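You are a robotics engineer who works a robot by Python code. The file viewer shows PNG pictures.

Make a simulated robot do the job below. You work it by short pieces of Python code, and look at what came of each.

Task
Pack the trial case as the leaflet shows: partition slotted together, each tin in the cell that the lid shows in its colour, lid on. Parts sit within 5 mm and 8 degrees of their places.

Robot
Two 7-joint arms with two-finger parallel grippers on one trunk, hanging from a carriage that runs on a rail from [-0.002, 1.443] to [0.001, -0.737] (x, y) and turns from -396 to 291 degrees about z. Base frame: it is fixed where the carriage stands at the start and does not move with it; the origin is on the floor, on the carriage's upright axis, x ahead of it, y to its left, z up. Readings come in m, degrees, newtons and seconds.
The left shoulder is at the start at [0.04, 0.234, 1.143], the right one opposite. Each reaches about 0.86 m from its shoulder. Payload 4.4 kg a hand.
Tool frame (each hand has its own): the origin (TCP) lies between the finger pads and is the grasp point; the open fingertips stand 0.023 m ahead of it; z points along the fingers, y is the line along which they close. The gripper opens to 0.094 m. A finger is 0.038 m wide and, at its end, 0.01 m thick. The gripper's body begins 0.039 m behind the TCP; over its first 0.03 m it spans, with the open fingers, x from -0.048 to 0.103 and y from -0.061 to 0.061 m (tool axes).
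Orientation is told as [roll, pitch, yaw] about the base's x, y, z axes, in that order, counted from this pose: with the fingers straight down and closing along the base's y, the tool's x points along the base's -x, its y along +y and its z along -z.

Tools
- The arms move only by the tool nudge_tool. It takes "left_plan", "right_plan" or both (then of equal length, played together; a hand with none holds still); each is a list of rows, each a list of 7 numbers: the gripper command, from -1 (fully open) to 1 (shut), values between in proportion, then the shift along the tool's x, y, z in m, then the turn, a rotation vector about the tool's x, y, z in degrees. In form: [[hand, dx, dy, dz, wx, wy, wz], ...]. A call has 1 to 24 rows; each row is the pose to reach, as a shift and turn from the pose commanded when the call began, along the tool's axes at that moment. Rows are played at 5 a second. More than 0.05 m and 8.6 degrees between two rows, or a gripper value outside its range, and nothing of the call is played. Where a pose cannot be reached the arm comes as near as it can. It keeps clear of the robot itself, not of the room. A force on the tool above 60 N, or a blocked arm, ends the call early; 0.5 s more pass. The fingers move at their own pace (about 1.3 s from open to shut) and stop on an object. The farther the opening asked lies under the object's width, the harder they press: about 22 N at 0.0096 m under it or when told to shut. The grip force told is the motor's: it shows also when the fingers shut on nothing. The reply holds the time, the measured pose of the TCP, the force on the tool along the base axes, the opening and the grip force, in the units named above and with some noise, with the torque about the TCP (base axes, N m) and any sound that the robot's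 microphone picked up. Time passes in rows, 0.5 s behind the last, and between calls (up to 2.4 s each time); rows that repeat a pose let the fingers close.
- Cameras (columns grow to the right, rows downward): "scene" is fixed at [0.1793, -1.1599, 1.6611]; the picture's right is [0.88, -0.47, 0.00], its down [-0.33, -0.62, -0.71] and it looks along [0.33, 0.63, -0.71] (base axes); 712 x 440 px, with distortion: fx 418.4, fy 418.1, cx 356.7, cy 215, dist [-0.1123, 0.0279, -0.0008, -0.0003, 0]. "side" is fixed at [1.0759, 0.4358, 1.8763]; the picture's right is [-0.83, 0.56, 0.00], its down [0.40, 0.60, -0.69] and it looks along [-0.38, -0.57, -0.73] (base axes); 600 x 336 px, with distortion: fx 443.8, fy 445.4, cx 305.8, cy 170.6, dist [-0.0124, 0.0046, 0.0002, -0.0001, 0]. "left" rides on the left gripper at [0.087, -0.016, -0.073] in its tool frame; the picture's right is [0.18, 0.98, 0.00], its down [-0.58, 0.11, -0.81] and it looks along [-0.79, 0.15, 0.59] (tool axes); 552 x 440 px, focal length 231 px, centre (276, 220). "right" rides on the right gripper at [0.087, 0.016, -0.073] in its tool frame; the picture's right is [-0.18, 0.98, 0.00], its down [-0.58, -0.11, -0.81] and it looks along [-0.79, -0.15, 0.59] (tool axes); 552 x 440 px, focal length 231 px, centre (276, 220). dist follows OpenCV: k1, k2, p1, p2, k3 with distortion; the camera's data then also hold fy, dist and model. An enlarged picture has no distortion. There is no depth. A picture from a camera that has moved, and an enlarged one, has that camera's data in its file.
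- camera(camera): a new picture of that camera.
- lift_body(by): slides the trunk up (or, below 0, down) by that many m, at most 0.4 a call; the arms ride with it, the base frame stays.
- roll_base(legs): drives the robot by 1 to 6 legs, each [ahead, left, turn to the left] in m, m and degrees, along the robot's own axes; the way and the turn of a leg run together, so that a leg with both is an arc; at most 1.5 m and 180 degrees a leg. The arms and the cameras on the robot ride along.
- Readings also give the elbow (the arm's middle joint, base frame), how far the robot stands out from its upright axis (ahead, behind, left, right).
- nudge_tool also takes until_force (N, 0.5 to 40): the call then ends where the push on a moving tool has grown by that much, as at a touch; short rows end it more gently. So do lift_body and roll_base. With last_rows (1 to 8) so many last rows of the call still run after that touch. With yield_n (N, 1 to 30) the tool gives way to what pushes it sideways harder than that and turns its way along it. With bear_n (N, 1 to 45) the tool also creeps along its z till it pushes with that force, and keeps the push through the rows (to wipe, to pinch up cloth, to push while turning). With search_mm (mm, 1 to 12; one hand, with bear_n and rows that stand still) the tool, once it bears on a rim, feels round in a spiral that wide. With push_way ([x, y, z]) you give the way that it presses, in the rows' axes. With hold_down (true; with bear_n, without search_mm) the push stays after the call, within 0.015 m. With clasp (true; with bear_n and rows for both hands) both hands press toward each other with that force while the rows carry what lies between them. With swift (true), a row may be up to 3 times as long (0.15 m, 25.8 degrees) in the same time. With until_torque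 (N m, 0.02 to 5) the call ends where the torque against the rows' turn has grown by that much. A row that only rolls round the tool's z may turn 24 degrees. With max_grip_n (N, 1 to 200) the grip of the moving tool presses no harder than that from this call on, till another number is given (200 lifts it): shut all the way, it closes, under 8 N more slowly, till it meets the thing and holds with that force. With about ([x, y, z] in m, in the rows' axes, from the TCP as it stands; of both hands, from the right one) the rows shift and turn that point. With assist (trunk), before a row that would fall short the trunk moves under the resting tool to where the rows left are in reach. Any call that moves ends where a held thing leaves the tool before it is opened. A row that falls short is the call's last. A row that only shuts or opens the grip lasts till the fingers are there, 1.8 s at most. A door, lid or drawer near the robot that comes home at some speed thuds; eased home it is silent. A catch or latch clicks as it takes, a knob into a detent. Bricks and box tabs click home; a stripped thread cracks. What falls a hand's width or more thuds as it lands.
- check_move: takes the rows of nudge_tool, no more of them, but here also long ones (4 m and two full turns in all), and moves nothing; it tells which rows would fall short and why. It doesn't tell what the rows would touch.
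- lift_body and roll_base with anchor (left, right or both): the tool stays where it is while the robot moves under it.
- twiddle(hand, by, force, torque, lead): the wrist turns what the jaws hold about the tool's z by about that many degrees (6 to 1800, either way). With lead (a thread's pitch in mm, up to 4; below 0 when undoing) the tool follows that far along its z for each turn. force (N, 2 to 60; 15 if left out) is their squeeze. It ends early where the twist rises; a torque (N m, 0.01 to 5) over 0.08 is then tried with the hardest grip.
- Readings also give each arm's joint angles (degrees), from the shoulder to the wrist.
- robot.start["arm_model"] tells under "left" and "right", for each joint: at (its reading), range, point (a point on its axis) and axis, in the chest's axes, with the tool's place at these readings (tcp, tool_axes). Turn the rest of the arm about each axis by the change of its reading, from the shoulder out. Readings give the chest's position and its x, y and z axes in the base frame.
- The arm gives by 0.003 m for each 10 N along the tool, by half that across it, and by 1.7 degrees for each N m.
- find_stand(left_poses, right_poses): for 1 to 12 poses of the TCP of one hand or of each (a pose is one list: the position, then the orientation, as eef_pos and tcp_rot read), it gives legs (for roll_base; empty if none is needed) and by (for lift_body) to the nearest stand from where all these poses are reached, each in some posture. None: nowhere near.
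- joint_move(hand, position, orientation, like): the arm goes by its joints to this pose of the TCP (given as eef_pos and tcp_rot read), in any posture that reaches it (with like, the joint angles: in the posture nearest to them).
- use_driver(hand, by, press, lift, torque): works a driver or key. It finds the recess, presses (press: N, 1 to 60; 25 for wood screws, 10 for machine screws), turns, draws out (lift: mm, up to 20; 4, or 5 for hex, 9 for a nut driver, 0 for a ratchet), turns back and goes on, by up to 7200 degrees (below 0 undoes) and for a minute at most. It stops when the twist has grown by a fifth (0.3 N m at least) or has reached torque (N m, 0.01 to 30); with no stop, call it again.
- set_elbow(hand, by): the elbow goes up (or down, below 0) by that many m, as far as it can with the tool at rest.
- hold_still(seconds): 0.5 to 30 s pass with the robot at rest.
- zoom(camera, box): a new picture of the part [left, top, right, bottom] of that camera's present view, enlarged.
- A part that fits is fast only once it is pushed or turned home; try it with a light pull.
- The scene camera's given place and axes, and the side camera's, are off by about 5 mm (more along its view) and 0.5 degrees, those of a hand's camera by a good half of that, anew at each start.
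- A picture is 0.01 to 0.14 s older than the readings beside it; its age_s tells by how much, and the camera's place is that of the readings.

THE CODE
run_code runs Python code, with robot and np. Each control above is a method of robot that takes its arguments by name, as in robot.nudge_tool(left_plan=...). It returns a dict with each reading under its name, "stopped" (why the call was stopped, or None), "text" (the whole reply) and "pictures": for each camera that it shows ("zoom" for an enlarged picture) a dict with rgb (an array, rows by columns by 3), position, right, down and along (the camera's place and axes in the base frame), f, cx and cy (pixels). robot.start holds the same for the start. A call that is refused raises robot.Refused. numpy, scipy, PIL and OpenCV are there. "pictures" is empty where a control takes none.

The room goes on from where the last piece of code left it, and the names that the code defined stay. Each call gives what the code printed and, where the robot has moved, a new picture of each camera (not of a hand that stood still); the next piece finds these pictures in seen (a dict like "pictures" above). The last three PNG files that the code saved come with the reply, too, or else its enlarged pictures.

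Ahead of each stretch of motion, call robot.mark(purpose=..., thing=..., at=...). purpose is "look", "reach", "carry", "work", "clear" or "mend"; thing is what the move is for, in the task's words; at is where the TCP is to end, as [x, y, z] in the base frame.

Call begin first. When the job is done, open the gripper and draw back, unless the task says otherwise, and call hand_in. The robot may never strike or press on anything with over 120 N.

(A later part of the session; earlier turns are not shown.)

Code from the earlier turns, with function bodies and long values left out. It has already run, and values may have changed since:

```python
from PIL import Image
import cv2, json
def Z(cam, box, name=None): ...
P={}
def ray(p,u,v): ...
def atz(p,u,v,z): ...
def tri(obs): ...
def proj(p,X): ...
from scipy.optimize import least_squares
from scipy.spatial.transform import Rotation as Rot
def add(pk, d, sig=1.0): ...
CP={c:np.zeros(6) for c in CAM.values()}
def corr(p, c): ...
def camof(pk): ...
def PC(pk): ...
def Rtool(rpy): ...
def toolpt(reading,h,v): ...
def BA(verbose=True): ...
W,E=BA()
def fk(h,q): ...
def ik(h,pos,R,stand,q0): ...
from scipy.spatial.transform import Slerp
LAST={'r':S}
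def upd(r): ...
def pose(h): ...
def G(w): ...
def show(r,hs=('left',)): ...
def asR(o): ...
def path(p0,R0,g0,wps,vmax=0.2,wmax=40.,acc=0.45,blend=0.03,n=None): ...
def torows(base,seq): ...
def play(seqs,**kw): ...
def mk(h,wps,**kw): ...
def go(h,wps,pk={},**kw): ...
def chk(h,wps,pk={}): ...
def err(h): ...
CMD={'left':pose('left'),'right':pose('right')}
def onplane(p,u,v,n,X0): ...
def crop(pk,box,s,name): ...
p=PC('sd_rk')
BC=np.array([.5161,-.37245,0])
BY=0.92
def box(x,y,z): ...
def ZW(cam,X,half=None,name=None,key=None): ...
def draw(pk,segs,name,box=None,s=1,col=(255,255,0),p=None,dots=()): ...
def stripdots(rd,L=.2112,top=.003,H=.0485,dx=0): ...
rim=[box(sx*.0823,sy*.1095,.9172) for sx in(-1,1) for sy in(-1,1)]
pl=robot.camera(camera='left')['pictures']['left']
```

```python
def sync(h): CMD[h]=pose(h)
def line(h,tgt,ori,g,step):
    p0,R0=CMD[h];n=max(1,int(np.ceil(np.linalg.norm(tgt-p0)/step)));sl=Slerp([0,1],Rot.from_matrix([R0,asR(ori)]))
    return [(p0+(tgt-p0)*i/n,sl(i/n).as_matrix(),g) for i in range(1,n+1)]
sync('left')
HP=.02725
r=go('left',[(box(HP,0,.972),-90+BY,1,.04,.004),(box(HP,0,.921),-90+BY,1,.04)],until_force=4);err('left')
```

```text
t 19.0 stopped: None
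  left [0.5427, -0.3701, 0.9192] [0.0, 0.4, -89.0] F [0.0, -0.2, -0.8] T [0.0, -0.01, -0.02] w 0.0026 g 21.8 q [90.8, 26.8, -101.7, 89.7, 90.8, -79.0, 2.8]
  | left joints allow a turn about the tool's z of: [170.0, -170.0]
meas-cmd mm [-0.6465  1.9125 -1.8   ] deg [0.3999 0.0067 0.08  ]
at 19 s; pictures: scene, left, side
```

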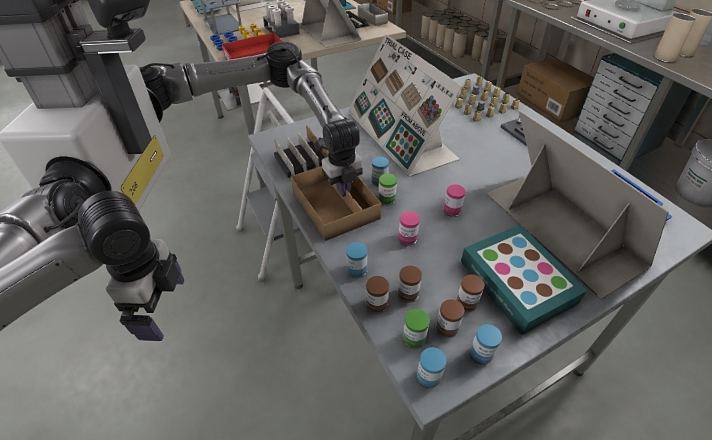

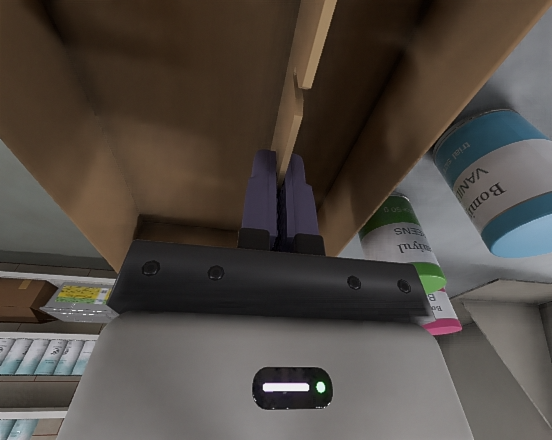

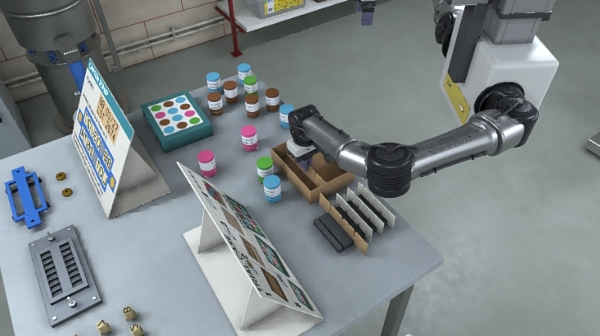

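```python
ZW('scene',box(HP,-.08,.91),name='z1.png',key='sc_p2')
ZW('side',box(HP,.08,.91),name='z2.png',key='sd_p2')
draw('sc_p2',[],'z1.png',(250,100,520,330),3,dots=stripdots(LAST['r'])+rim)
draw('sd_p2',[],'z2.png',(200,60,470,290),3,dots=stripdots(LAST['r'])+rim)
pl=robot.camera(camera='left')['pictures']['left'];print(pl['position']-toolpt(LAST['r'],'left',[.087,-.016,-.073]))
R=pose('left')[1];print(R.T@pl['along'],R.T@pl['right'])
```

```text
[-0.0008 -0.0001 -0.0007]
[-0.7936  0.148   0.5901] [ 0.1826  0.9832 -0.0012]
at 19 s; pictures: z1.png, z2.png
```

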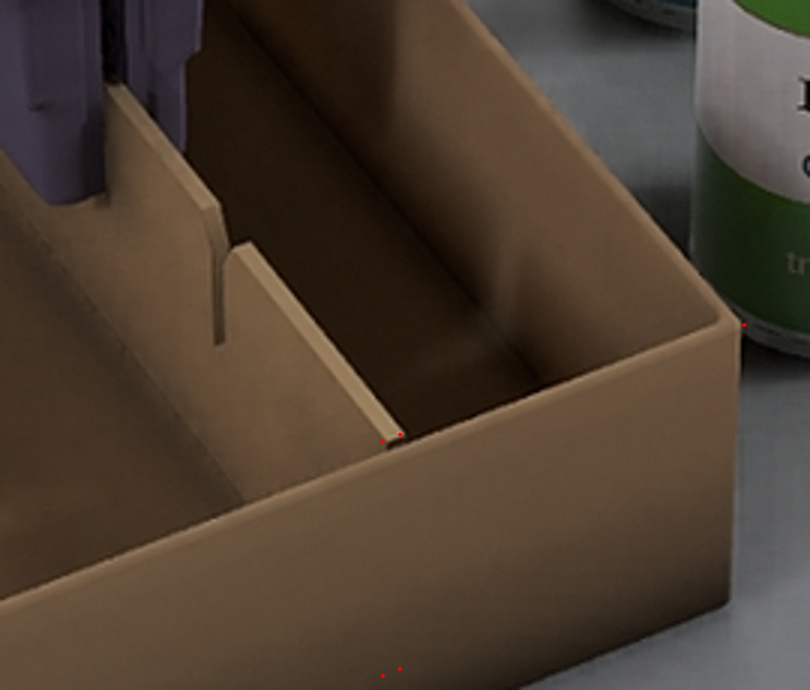

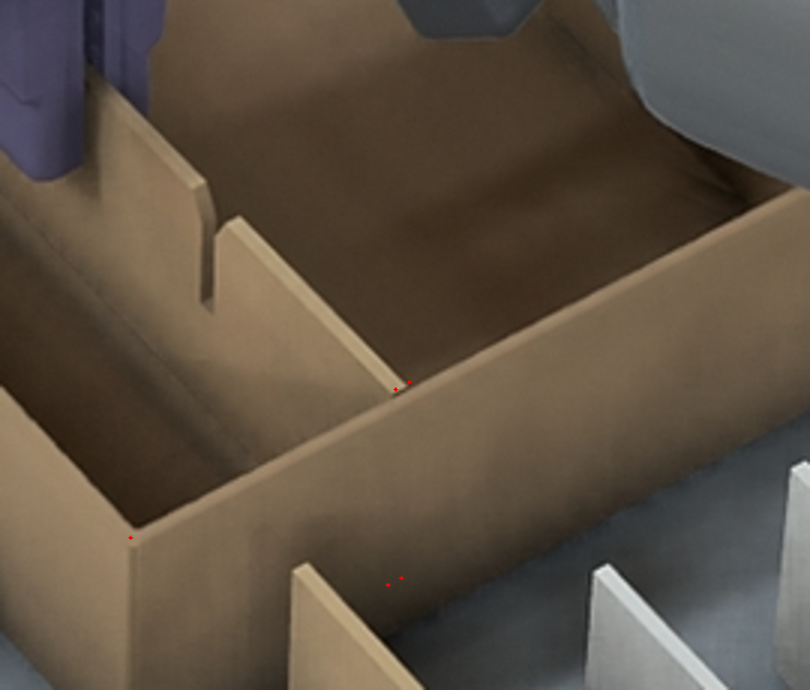

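```python
def bias(h):
    p,R=pose(h);return p-CMD[h][0],R@CMD[h][1].T
def settle(h,tgt,ori,dz,g,step=.001,k=.75,nlat=3):
    """rows that go to tgt laterally (feeding back the pose error) while sinking by dz"""
    p,R=pose(h);p0,R0=CMD[h];d=np.array(tgt)-p;d[2]=0;w=Rot.from_matrix(asR(ori)@R.T).as_rotvec()
    n=int(np.ceil(dz/step));out=[]
    for i in range(1,n+1):
        a=min(1,i/nlat)*k
        out.append((p0+a*d-[0,0,dz*i/n],Rot.from_rotvec(a*w).as_matrix()@R0,g))
    return out
c0=CMD['left']
r=play({'left':settle('left',box(HP,0,0),-90+BY,.010,1)},until_force=2.5);show(r);print((pose('left')[0]-box(HP,0,0))*1000)
```

```text
t 20.7 stopped: stopped in row 6 (left hand): the force on the tool changed by as much as was asked; the commanded pose now lies on the row's line, as far along as the tool got
  left [0.5426, -0.3733, 0.9159] [-0.1, 0.1, -89.2] F [0.5, -0.9, 1.0] T [-0.03, -0.02, -0.01] w 0.0026 g 21.6 q [90.5, 26.4, -101.6, 89.2, 90.6, -78.8, 2.7]
  | left joints allow a turn about the tool's z of: [170.0, -170.0]
  | stopped in row 6 (left hand): the force on the tool changed by as much as was asked; the commanded pose now lies on the row's line, as far along as the tool got
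[ -0.7465  -1.2875 915.9   ]
at 21 s; pictures: scene, side
```

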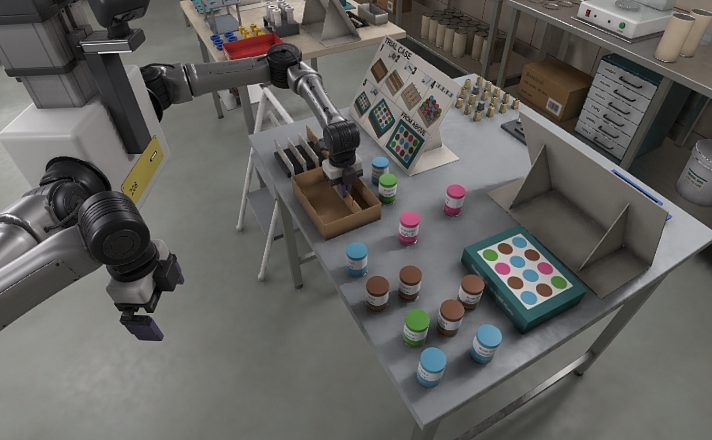

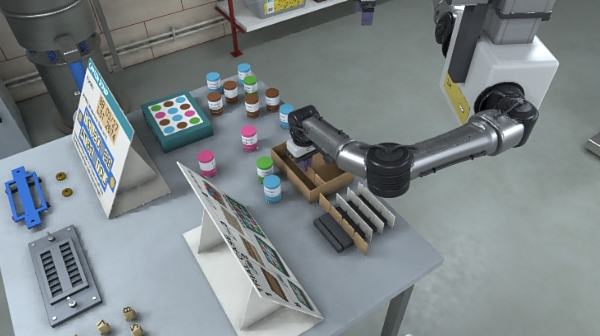

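```python
ZW('scene',box(HP,-.08,.91),name='z1.png',key='sc_p3')
ZW('side',box(HP,.08,.91),name='z2.png',key='sd_p3')
draw('sc_p3',[],'z1.png',(250,100,520,330),3,dots=stripdots(LAST['r'])+rim)
draw('sd_p3',[],'z2.png',(200,60,470,290),3,dots=stripdots(LAST['r'])+rim)
pl=robot.camera(camera='left')['pictures']['left'];print(pl['position']-toolpt(LAST['r'],'left',[.087,-.016,-.073]))
R=pose('left')[1];print(R.T@pl['along'],R.T@pl['right'])
Z('left',[220,0,400,180],'z3.png')
```

```text
[ 0.0011  0.0004 -0.0004]
[-0.7923  0.149   0.5917] [ 0.183   0.9831 -0.0025]
at 21 s; pictures: z1.png, z2.png, z3.png
```

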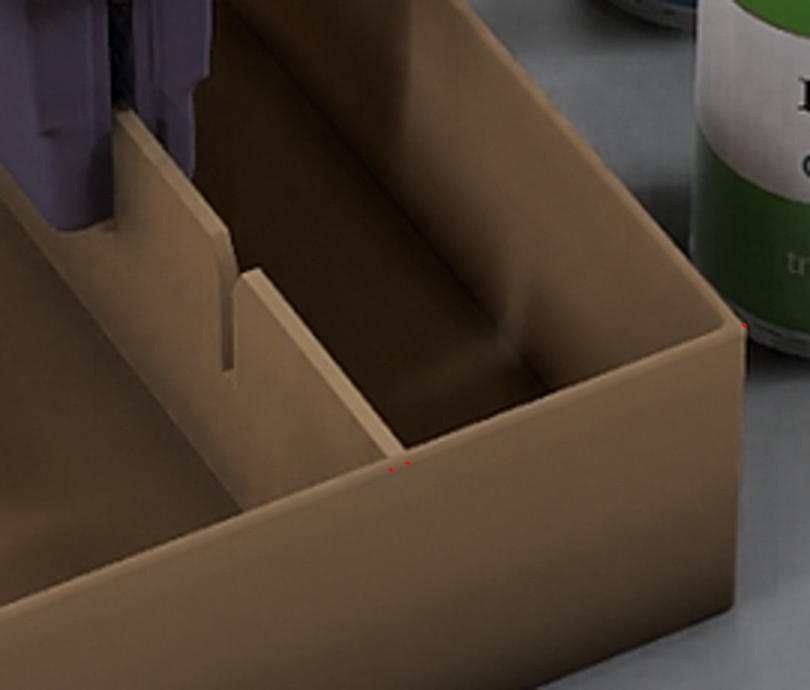

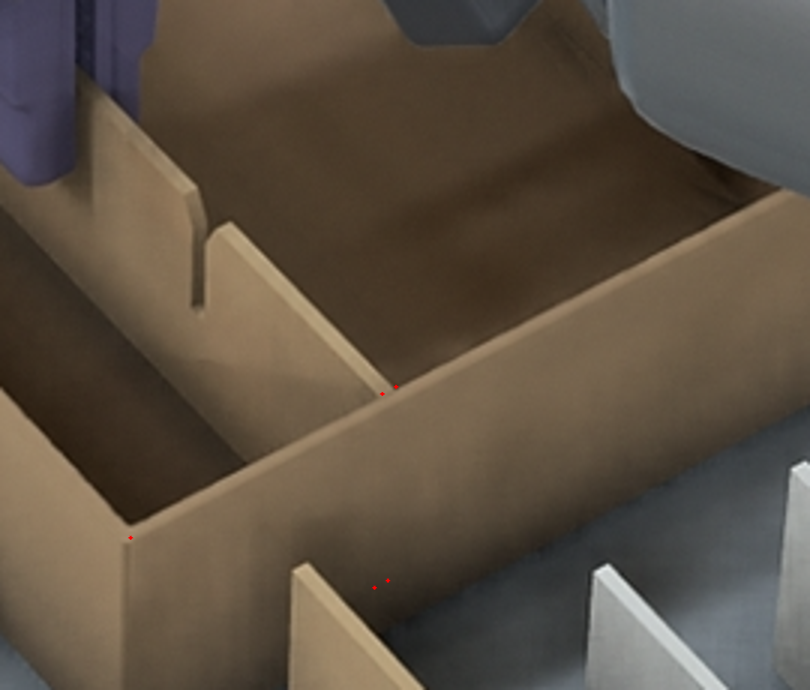

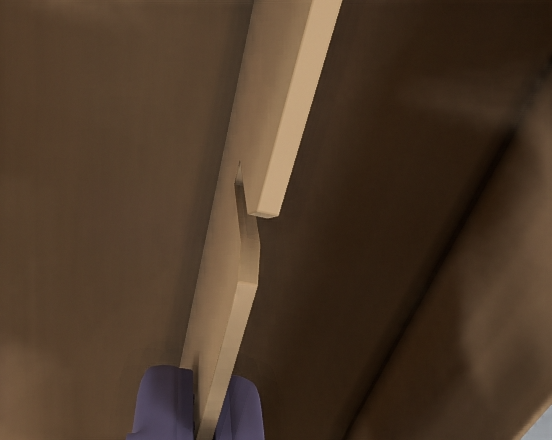

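```python
p,R=CMD['left']
r=play({'left':[(p-[0,0,.0006],R,1),(p-[0,0,.0012],R,1),(p-[0,0,.0012],R,1),(p-[0,0,.0012],R,1)]});show(r)
```

```text
t 21.6 stopped: None
  left [0.5425, -0.3733, 0.9159] [-0.1, 0.2, -89.1] F [0.8, 1.1, 0.5] T [-0.03, 0.02, -0.02] w 0.0026 g 22.1 q [90.5, 26.4, -101.7, 89.2, 90.6, -78.8, 2.8]
  | left joints allow a turn about the tool's z of: [170.0, -170.0]
at 22 s; pictures: scene, side
```

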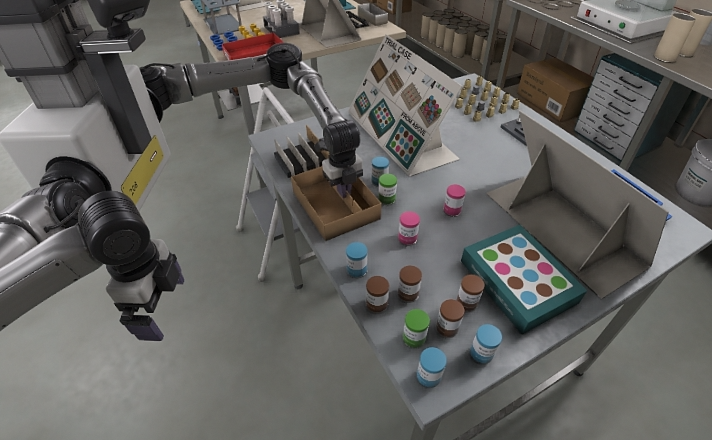

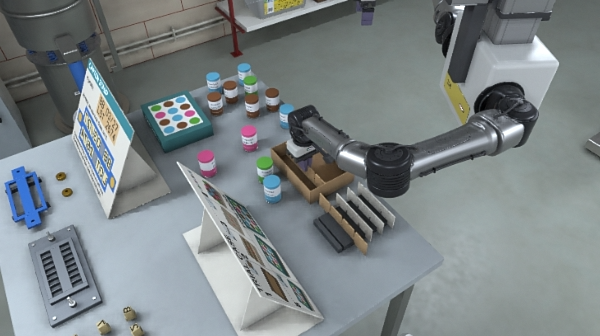

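```python
p,R=CMD['left']
r=play({'left':[(p-[0,0,.0007*i],R,1) for i in range(1,8)]},until_force=3.5);show(r)
```

```text
t 22.8 stopped: stopped in row 3 (left hand): the force on the tool changed by as much as was asked; the commanded pose now lies on the row's line, as far along as the tool got
  left [0.5426, -0.3734, 0.9159] [0.0, 0.2, -89.2] F [-0.2, -0.8, -0.1] T [-0.05, 0.02, -0.03] w 0.0026 g 21.8 q [90.5, 26.4, -101.6, 89.2, 90.6, -78.8, 2.7]
  | left joints allow a turn about the tool's z of: [170.0, -170.0]
  | stopped in row 3 (left hand): the force on the tool changed by as much as was asked; the commanded pose now lies on the row's line, as far along as the tool got
at 23 s; pictures: scene, side
```

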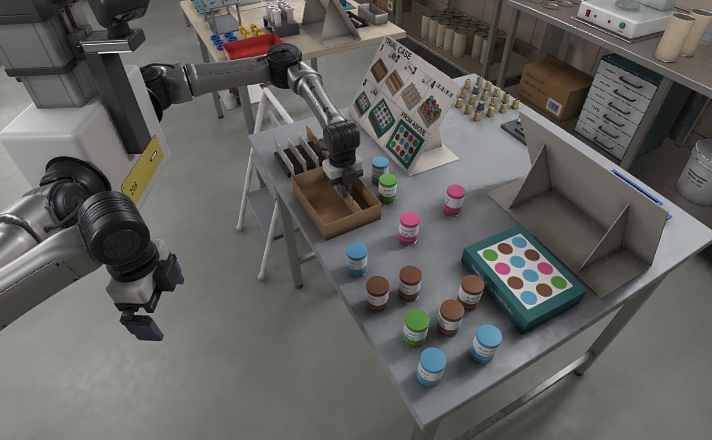

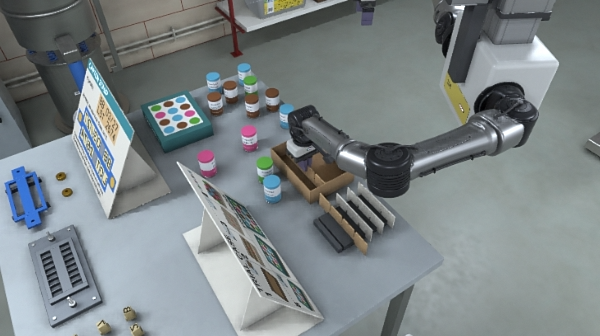

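```python
robot.mark(purpose='clear',thing='first long partition strip',at=(CMD['left'][0]+[0,0,.05]).tolist())
p,R=CMD['left'];PL1=pose('left')
r=play({'left':[(p,R,G(.026))]*2});show(r)
robot.mark(purpose='reach',thing='second long partition strip',at=[.5753,-.1379,.917])
r=go('left',[(p+[0,0,.06],R,G(.026),.1,.02),((.5753,-.1379,.975),-89.8,G(.026),.2,.025),((.5753,-.1379,.945),-89.8,G(.026),.1)]);err('left')
P['sc_b2']=Z('scene',[280,150,395,245],'z1.png')
P['sd_b2']=Z('side',[262,122,366,208],'z2.png')
```

```text
t 23.9 stopped: None
  left [0.5426, -0.3734, 0.9159] [0.0, 0.2, -89.1] F [0.0, -0.2, -0.2] T [-0.01, -0.02, -0.04] w 0.0256 g 0.0 q [90.5, 26.4, -101.6, 89.2, 90.6, -78.8, 2.7]
  | left joints allow a turn about the tool's z of: [170.0, -170.0]
t 26.7 stopped: None
  left [0.5745, -0.1374, 0.9444] [0.3, -0.1, -89.6] F [-0.3, 0.7, 0.1] T [-0.01, -0.03, 0.01] w 0.0256 g 0.1 q [94.2, 61.9, -102.0, 111.7, 88.5, -81.4, -10.7]
  | left joints allow a turn about the tool's z of: [160.0, -180.0]
meas-cmd mm [-0.8  0.5 -0.6] deg [-0.0984 -0.3005  0.2003]
at 27 s; pictures: scene, left, side, z1.png, z2.png
```

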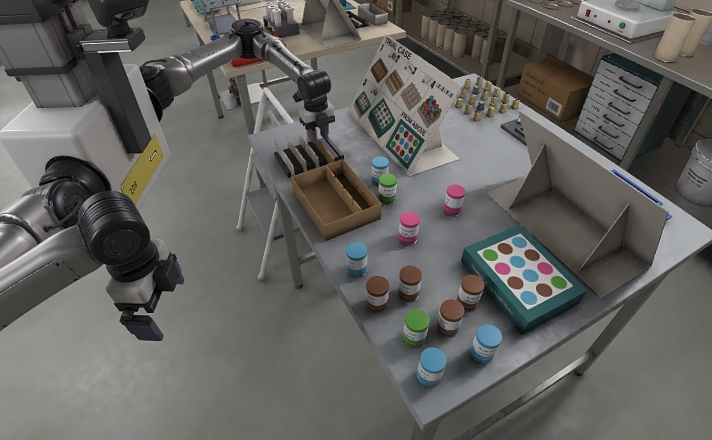

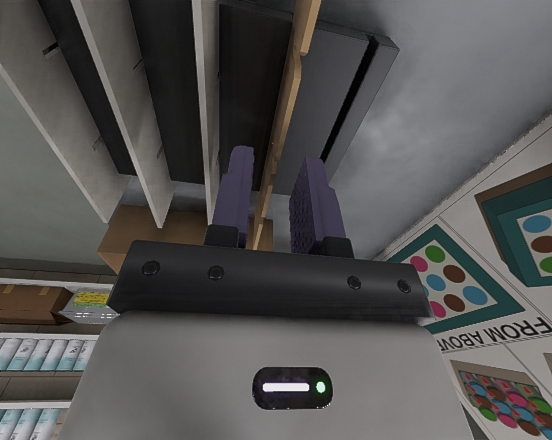

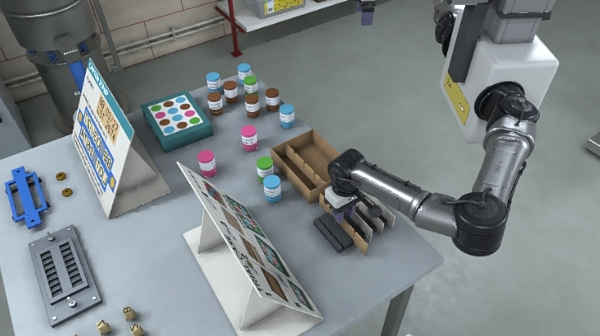

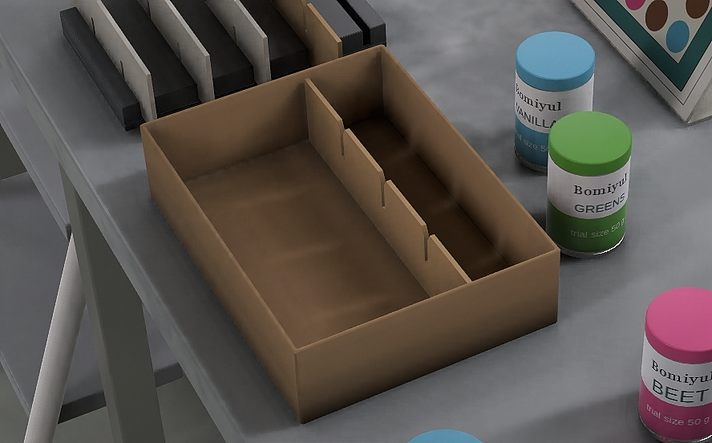

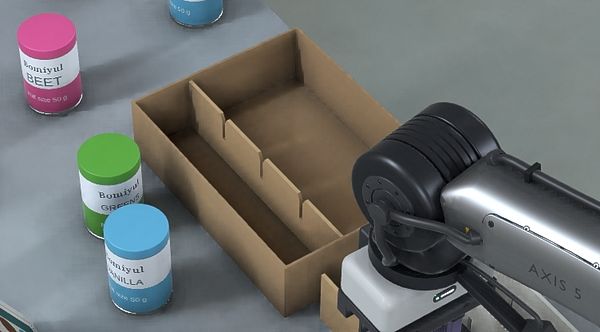

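```python
def gray(a): return cv2.GaussianBlur(cv2.cvtColor(a,cv2.COLOR_RGB2GRAY).astype(np.float32),(0,0),.8)
def match(a,b,uv,h=18,s=14):
    u,v=np.round(uv).astype(int);T=a[v-h:v+h+1,u-h:u+h+1];v0,u0=max(0,v-h-s),max(0,u-h-s);I=b[v0:v+h+s+1,u0:u+h+s+1]
    c=cv2.matchTemplate(I,T,cv2.TM_CCOEFF_NORMED);j,i=np.unravel_index(c.argmax(),c.shape)
    if not(0<i<c.shape[1]-1 and 0<j<c.shape[0]-1): return np.zeros(2),0
    w=c[j-1:j+2,i-1:i+2];g=np.array([w[1,2]-w[1,0],w[2,1]-w[0,1]])/2
    H=np.array([[w[1,2]+w[1,0]-2*w[1,1],(w[2,2]+w[0,0]-w[0,2]-w[2,0])/4],[0,w[2,1]+w[0,1]-2*w[1,1]]]);H[1,0]=H[0,1]
    d=np.clip(-np.linalg.solve(H,g),-1,1)
    return np.array([u0+i+h-u,v0+j+h-v])+d,c.max()
BC0=BC.copy();BY0=BY
def trackbox(save=True,thr=.9):
    global BC,BY
    cur={'sc_box':Z('scene',[280,150,395,245],'z1.png' if save else None),'sd_box':Z('side',[262,122,366,208],'z2.png' if save else None)}
    P['sc_cur'],P['sd_cur']=cur['sc_box'],cur['sd_box']
    ob=[]
    for pk,ns in [('sc_box',['A','B','C','D','Db','Cb']),('sd_box',['A','B','C','D'])]:
        a,b=gray(P[pk]['rgb']),gray(cur[pk]['rgb'])
        for n in ns:
            uv=proj(PC(pk),W[n]);d,c=match(a,b,uv,h=14)
            print(pk,n,np.round(d,1),round(float(c),2),end='; ')
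            if c>thr: ob.append((pk,n,uv+d))
    def f(x):
        R=Rot.from_euler('z',x[2],degrees=True).as_matrix()
        return np.concatenate([proj(PC(pk),R@(W[n]-BC0)+BC0+[x[0]/1000,x[1]/1000,0])-uv for pk,n,uv in ob])
    s=least_squares(f,np.zeros(3),loss='soft_l1',f_scale=.4)
    BC=BC0+[s.x[0]/1000,s.x[1]/1000,0];BY=BY0+s.x[2];print('\nbox shift',s.x,'rms',np.sqrt(np.mean(s.fun**2)),BC,BY)
def tobox(X):
    d=np.array(X)-BC;c,s=np.cos(np.radians(BY)),np.sin(np.radians(BY));return np.array([c*d[0]+s*d[1],-s*d[0]+c*d[1],d[2]])
trackbox(False)
print('strip 1 by hand pose',tobox(PL1[0])*1000)
def longdots(x,y=0,yaw=0):
    return [box(x-np.radians(yaw)*yy,y+yy,z) for yy,z in [(-.1056,.9129),(.1056,.9129),(-.0545,.8875),(0,.8875),(.0545,.8875)]]
draw('sc_cur',[],'z1.png',(280,50,500,310),3,dots=longdots(*tobox(PL1[0])[:2]))
draw('sd_cur',[],'z2.png',(170,60,370,260),4,dots=longdots(*tobox(PL1[0])[:2]))
tgt=np.array([.5753,-.1379,.917])
s=mk('left',[(tgt,-89.9,G(.026))],vmax=.06);s+=[(tgt,asR(-89.9),1.0)]*2
r=play({'left':s});show(r);err('left')
```

```text
sc_box A [0.5 0.5] 0.95; sc_box B [1.2 0.4] 0.71; sc_box C [0.8 0.7] 0.96; sc_box D [-10.8   5.5] 0.73; sc_box Db [1.  0.8] 1.0; sc_box Cb [1.2 0.6] 0.99; sd_box A [0. 0.] 0.0; sd_box B [-0.9 -0.6] 0.98; sd_box C [-1.  -0.6] 0.96; sd_box D [ 0.  -0.1] 0.99; 
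box shift [ 0.201  -0.7262 -0.0082] rms 0.24834687861211782 [ 0.5163 -0.3732  0.    ] 0.9118087022500616
strip 1 by hand pose [ 26.2921  -0.6423 915.9   ]
t 28.9 stopped: None
  left [0.5767, -0.1379, 0.9169] [0.2, -0.1, -90.1] F [-0.1, -0.4, 1.2] T [0.03, -0.01, 0.0] w 0.0026 g 21.6 q [91.1, 61.5, -102.8, 110.7, 86.1, -78.6, -11.3]
  | left joints allow a turn about the tool's z of: [160.0, -180.0]
meas-cmd mm [ 1.4  0.  -0.1] deg [-0.1    -0.2    -0.1998]
at 29 s; pictures: scene, left, side, z1.png, z2.png
```

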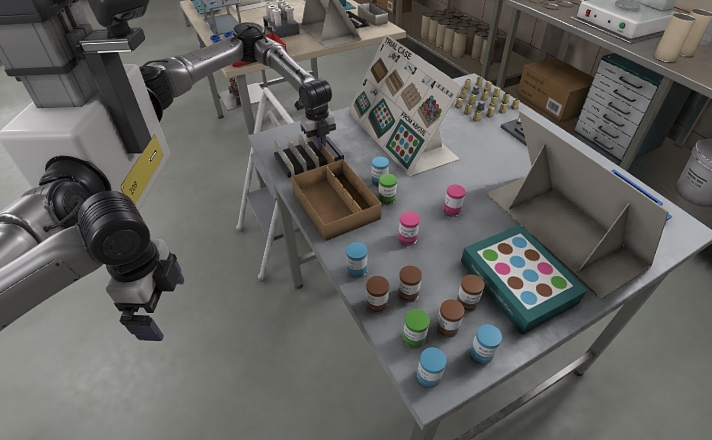

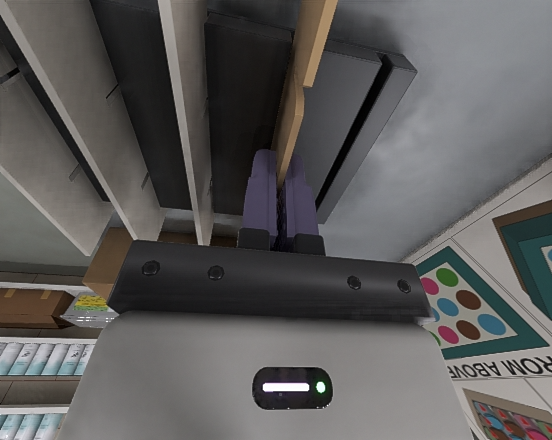

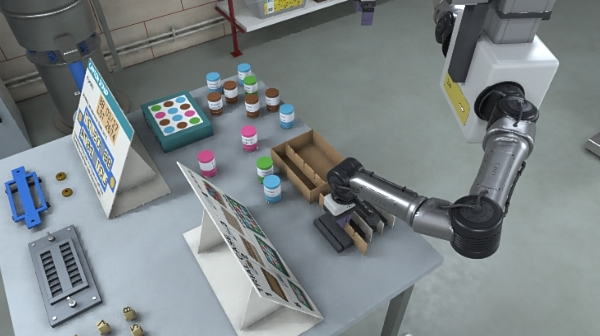

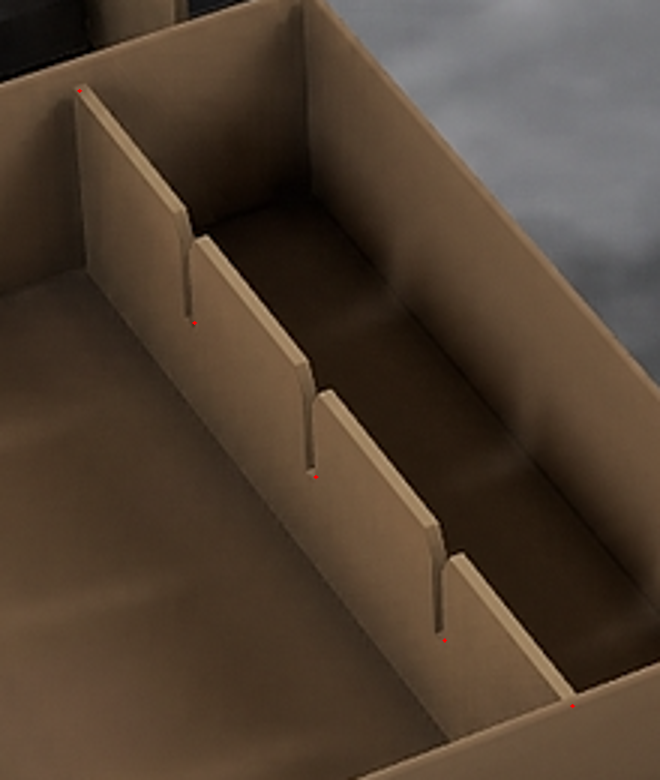

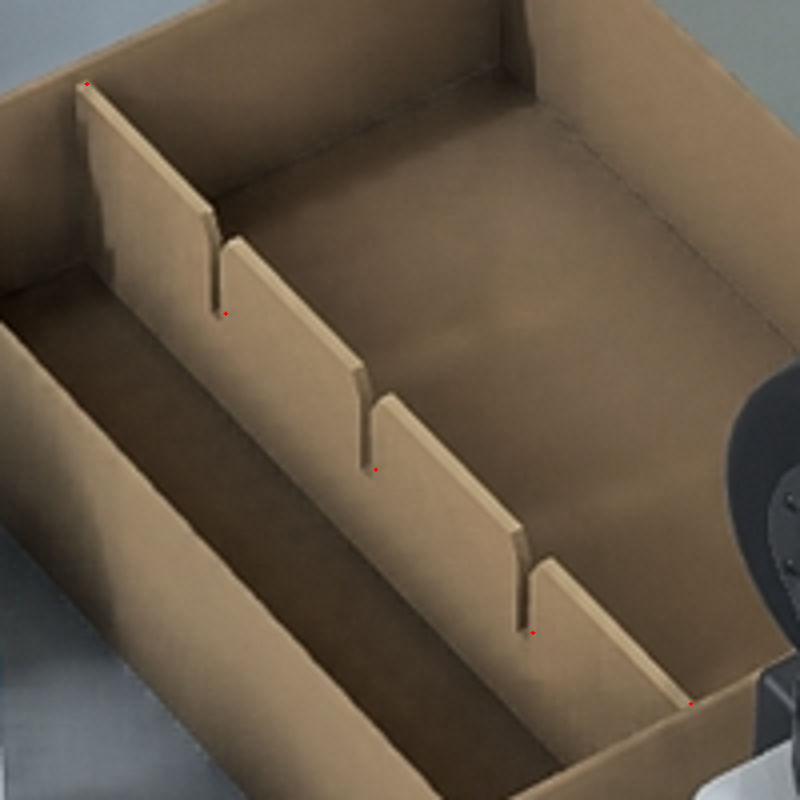

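```python
X2=-.0279
robot.mark(purpose='carry',thing='second long partition strip',at=box(X2,0,.916).tolist())
r=go('left',[((.5753,-.1379,1.0),-89.9,1,.12,.025),(box(X2,0,.995),-90+BY,1,.2,.02),(box(X2,0,.975),-90+BY,1,.05)]);err('left')
print(tobox(pose('left')[0])*1000)
P['sc_p4']=Z('scene',[280,130,390,235])
P['sd_p4']=Z('side',[262,112,366,208])
rim=[box(sx*.0823,sy*.1095,.9172) for sx in(-1,1) for sy in(-1,1)]
draw('sc_p4',[],'z1.png',(170,110,470,430),3,dots=stripdots(LAST['r'])+rim)
draw('sd_p4',[],'z2.png',(130,20,460,290),3,dots=stripdots(LAST['r'])+rim)
```

```text
t 32.0 stopped: None
  left [0.491, -0.372, 0.9758] [0.0, -0.3, -89.0] F [0.4, 0.0, -0.5] T [0.0, -0.01, -0.01] w 0.0026 g 22.3 q [95.4, 27.2, -98.7, 99.5, 93.6, -82.6, 11.9]
  | left joints allow a turn about the tool's z of: [180.0, -160.0]
meas-cmd mm [2.5955 1.6202 0.8   ] deg [-0.3    -0.005   0.0882]
[-25.2791   1.5786 975.8   ]
at 32 s; pictures: scene, left, side, z1.png, z2.png
```

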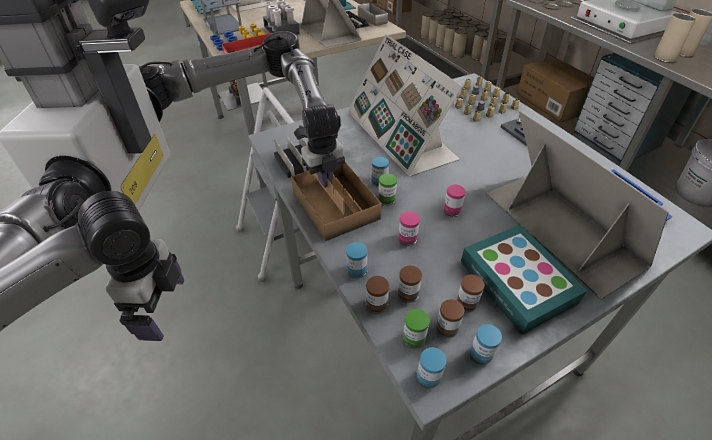

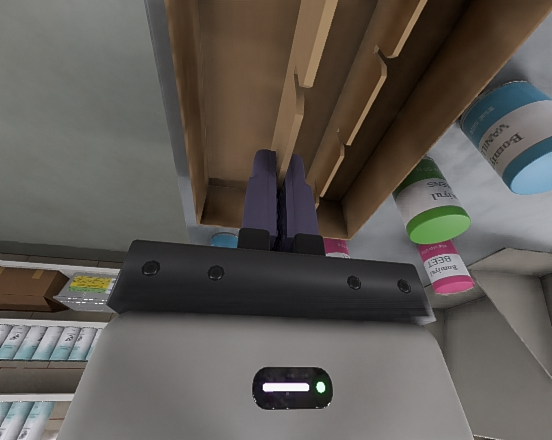

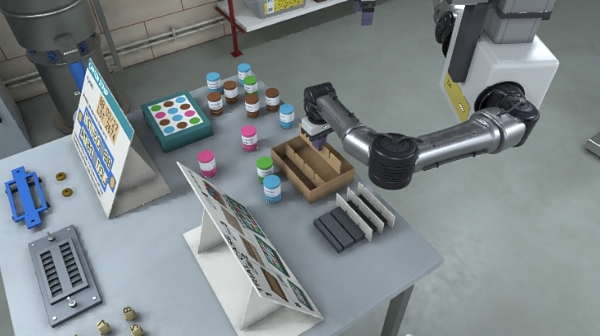

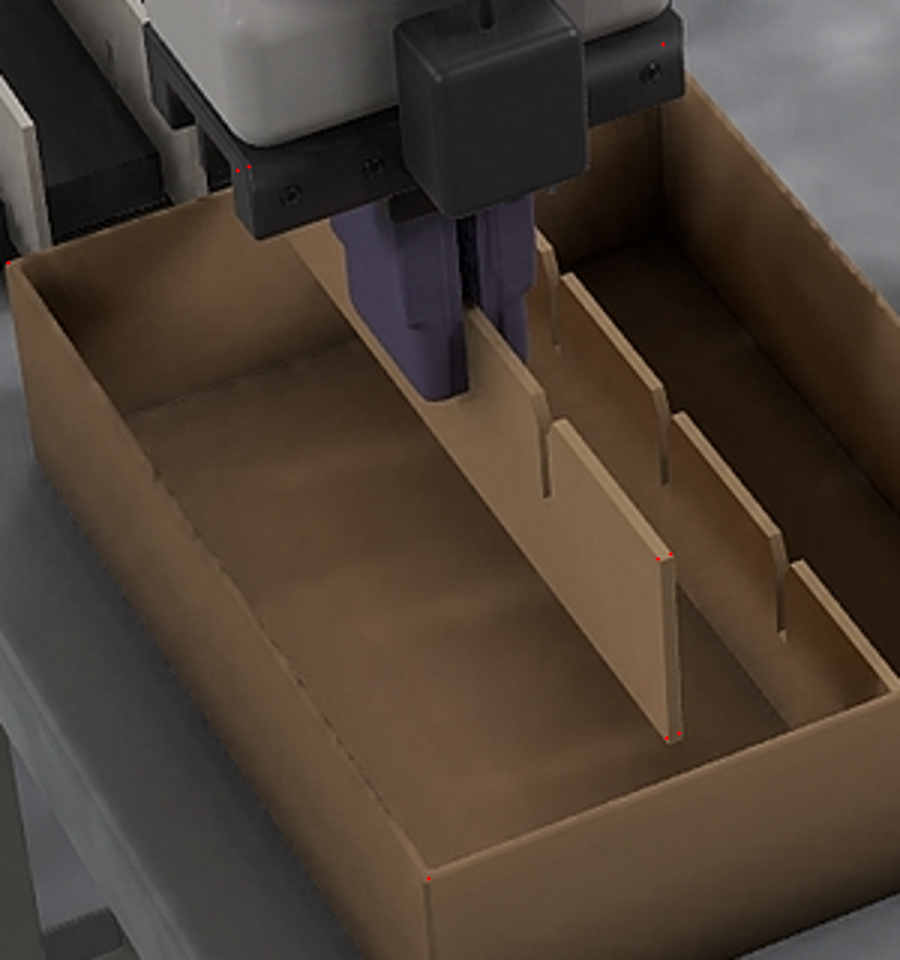

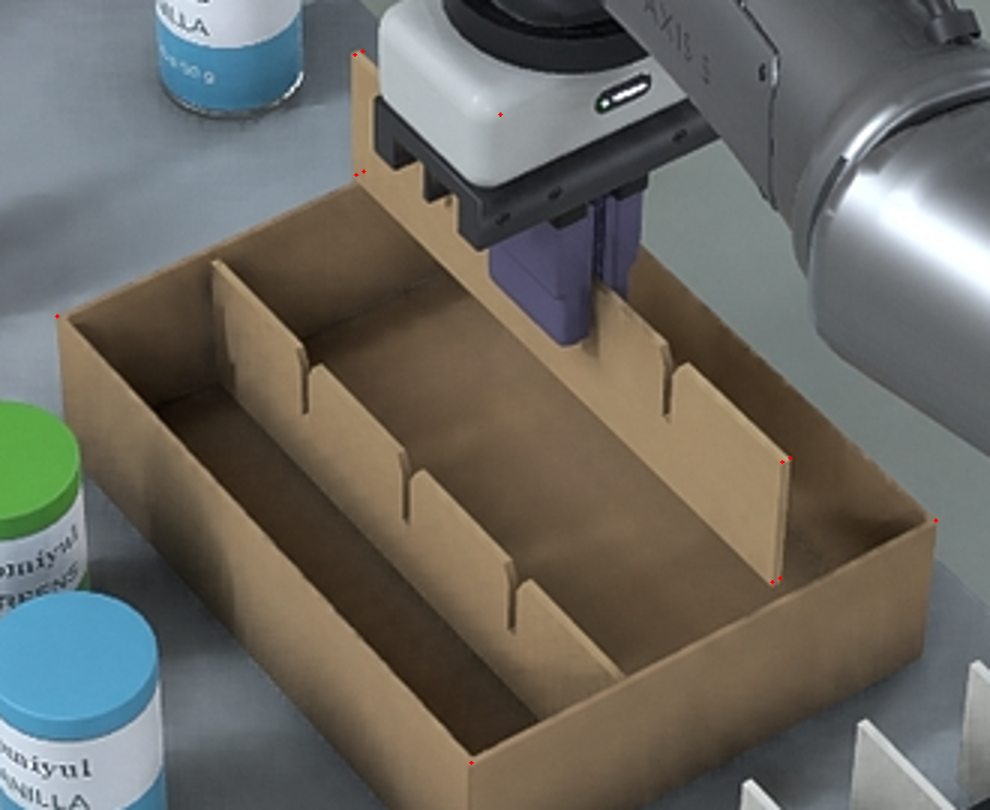

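```python
def rel(h='left'):
    p,R=pose(h);print('  in box mm',np.round(tobox(p)*1000,1),'rot',LAST['r'][h+'_tcp_rot'],'F',LAST['r'][h+'_wrist_force'],'T',LAST['r'][h+'_torque'],'stop',LAST['r']['stopped']);return tobox(p)
r=play({'left':settle('left',box(X2,-.0002,0),-90+BY,.004,1,step=.0014,k=.8)},until_force=3);e=rel()
if abs(e[1])<.0009 and not r['stopped']:
    r=play({'left':settle('left',box(X2,-.0002,0),-90+BY,.02,1,step=.004,k=.6)},until_force=3);e=rel()
```

```text
in box mm [-29.7  -1.3 970.5] rot [0.2, 0.1, -89.0] F [-1.0, 0.2, -0.3] T [-0.01, 0.0, 0.01] stop None
at 33 s; pictures: scene, left, side
```

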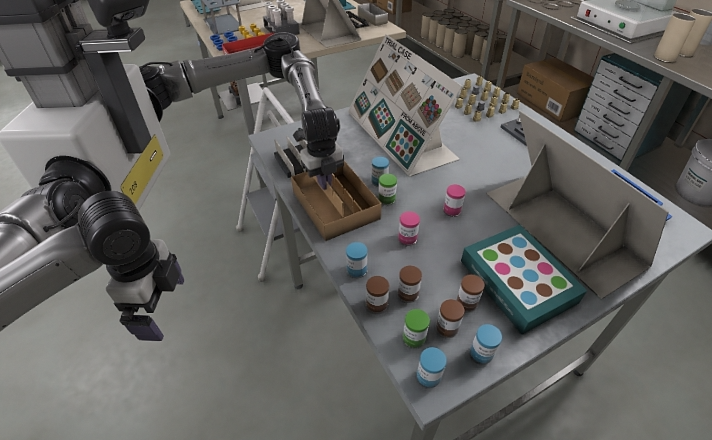

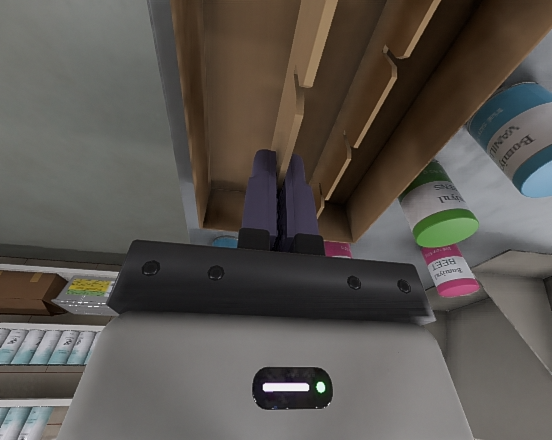

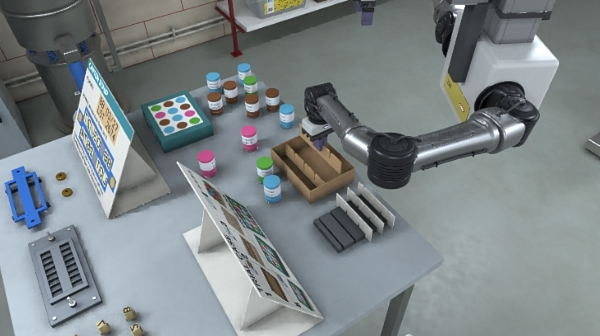

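```python
err('left')
z0=CMD['left'][0][2];o=asR(-90+BY)
s=[(box(X2-.0002,-.0002,z),o,1) for z in [z0,z0-.0005,z0-.0015,z0-.003,z0-.005,z0-.008]+list(np.linspace(z0-.012,.922,9))]
r=play({'left':s},until_force=3);rel();err('left')
```

```text
meas-cmd mm [ 0.2693  0.1763 -0.5   ] deg [-0.1368 -0.2026  0.1582]
  in box mm [-27.9   1.  921.4] rot [-0.1, -0.4, -89.0] F [0.1, -0.4, 0.5] T [0.01, 0.0, 0.0] stop None
meas-cmd mm [ 0.1923  1.2233 -0.6   ] deg [-0.4016  0.0933  0.0878]
at 36 s; pictures: scene, left, side
```

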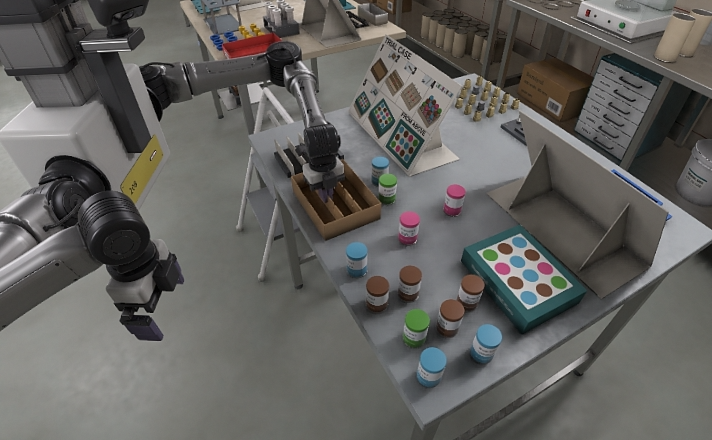

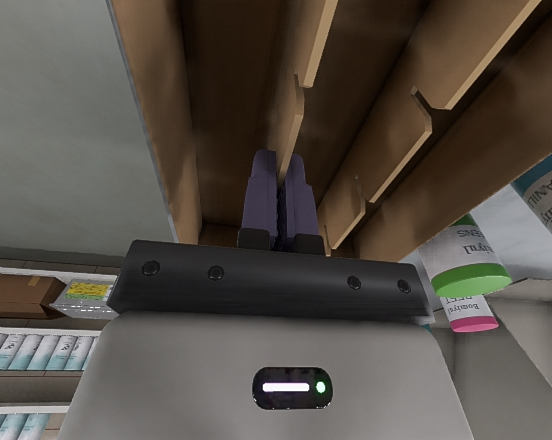

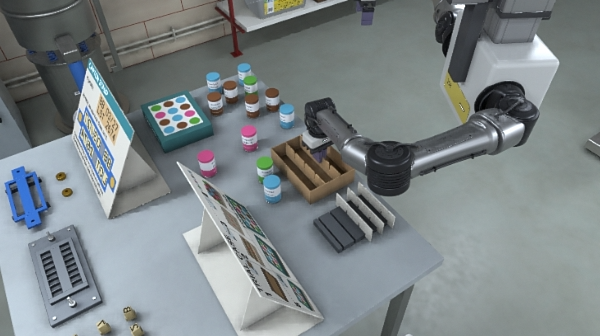

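```python
p,R=CMD['left']
s=[(p-[0,0,.001*i],R,1) for i in range(1,12)]
r=play({'left':s},until_force=3);rel()
```

```text
in box mm [-27.   -0.4 915.5] rot [0.0, -0.3, -89.0] F [0.0, -0.1, 1.0] T [0.05, -0.01, -0.02] stop stopped in row 9 (left hand): the force on the tool changed by as much as was asked; the commanded pose now lies on the row's line, as far along as the tool got
at 39 s; pictures: scene, left, side
```

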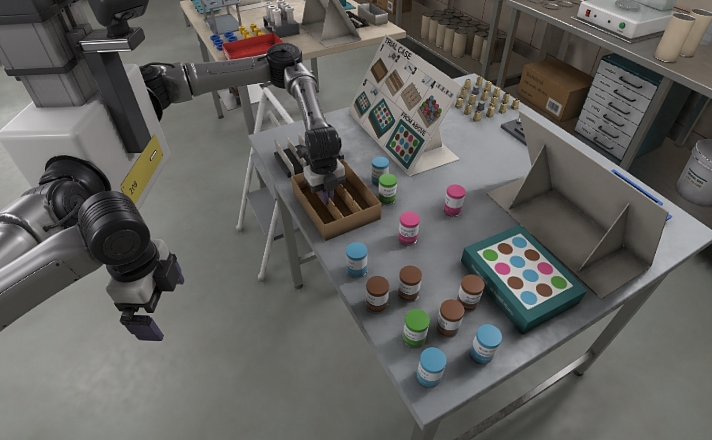

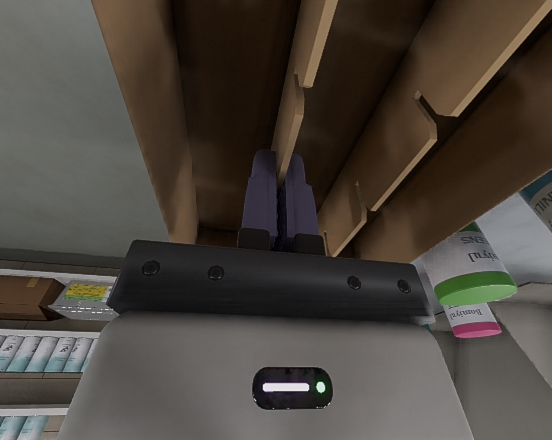

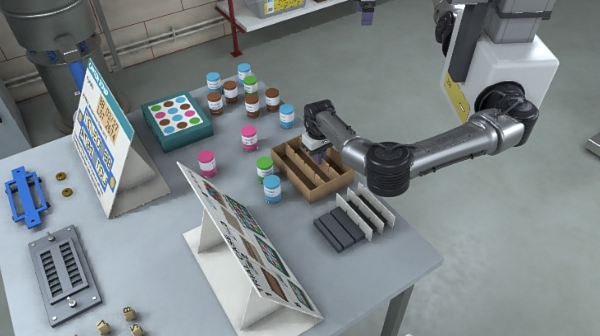

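```python
robot.mark(purpose='clear',thing='second long partition strip',at=(CMD['left'][0]+[0,0,.05]).tolist())
p,R=CMD['left'];PL2=pose('left')
r=play({'left':[(p,R,G(.026))]*2})
robot.mark(purpose='reach',thing='first short partition strip',at=[.5358,-.1373,.917])
r=go('left',[(p+[0,0,.06],R,G(.026),.1,.02),((.5358,-.1373,.975),-89.9,G(.026),.2,.025),((.5358,-.1373,.945),-89.9,G(.026),.1)]);err('left')
trackbox(False)
dots=longdots(*tobox(PL1[0])[:2])+longdots(*tobox(PL2[0])[:2])
draw('sc_cur',[],'z1.png',(200,50,500,340),3,dots=dots)
draw('sd_cur',[],'z2.png',(170,40,410,260),4,dots=dots)
```

```text
t 42.8 stopped: None
  left [0.5356, -0.1354, 0.9474] [0.2, -0.1, -90.1] F [0.1, 0.7, 0.1] T [-0.03, 0.0, 0.02] w 0.0256 g 0.0 q [94.9, 63.7, -102.8, 119.7, 87.5, -81.6, -4.7]
  | left joints allow a turn about the tool's z of: [160.0, -170.0]
meas-cmd mm [-0.2  1.9  2.4] deg [-0.1    -0.2    -0.1998]
sc_box A [0.3 0.2] 0.96; sc_box B [ 0.9 -0. ] 0.68; sc_box C [0.3 0.4] 0.97; sc_box D [0. 0.] 0.0; sc_box Db [0.5 0.2] 1.0; sc_box Cb [0.8 0.3] 0.99; sd_box A [0. 0.] 0.0; sd_box B [-0.7 -0.2] 0.97; sd_box C [-0.7 -0.5] 0.96; sd_box D [ 0.1 -0. ] 0.99; 
box shift [ 0.1653 -0.3469 -0.0391] rms 0.20477459191583855 [ 0.5163 -0.3728  0.    ] 0.8808935779892819
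at 43 s; pictures: scene, left, side, z1.png, z2.png
```

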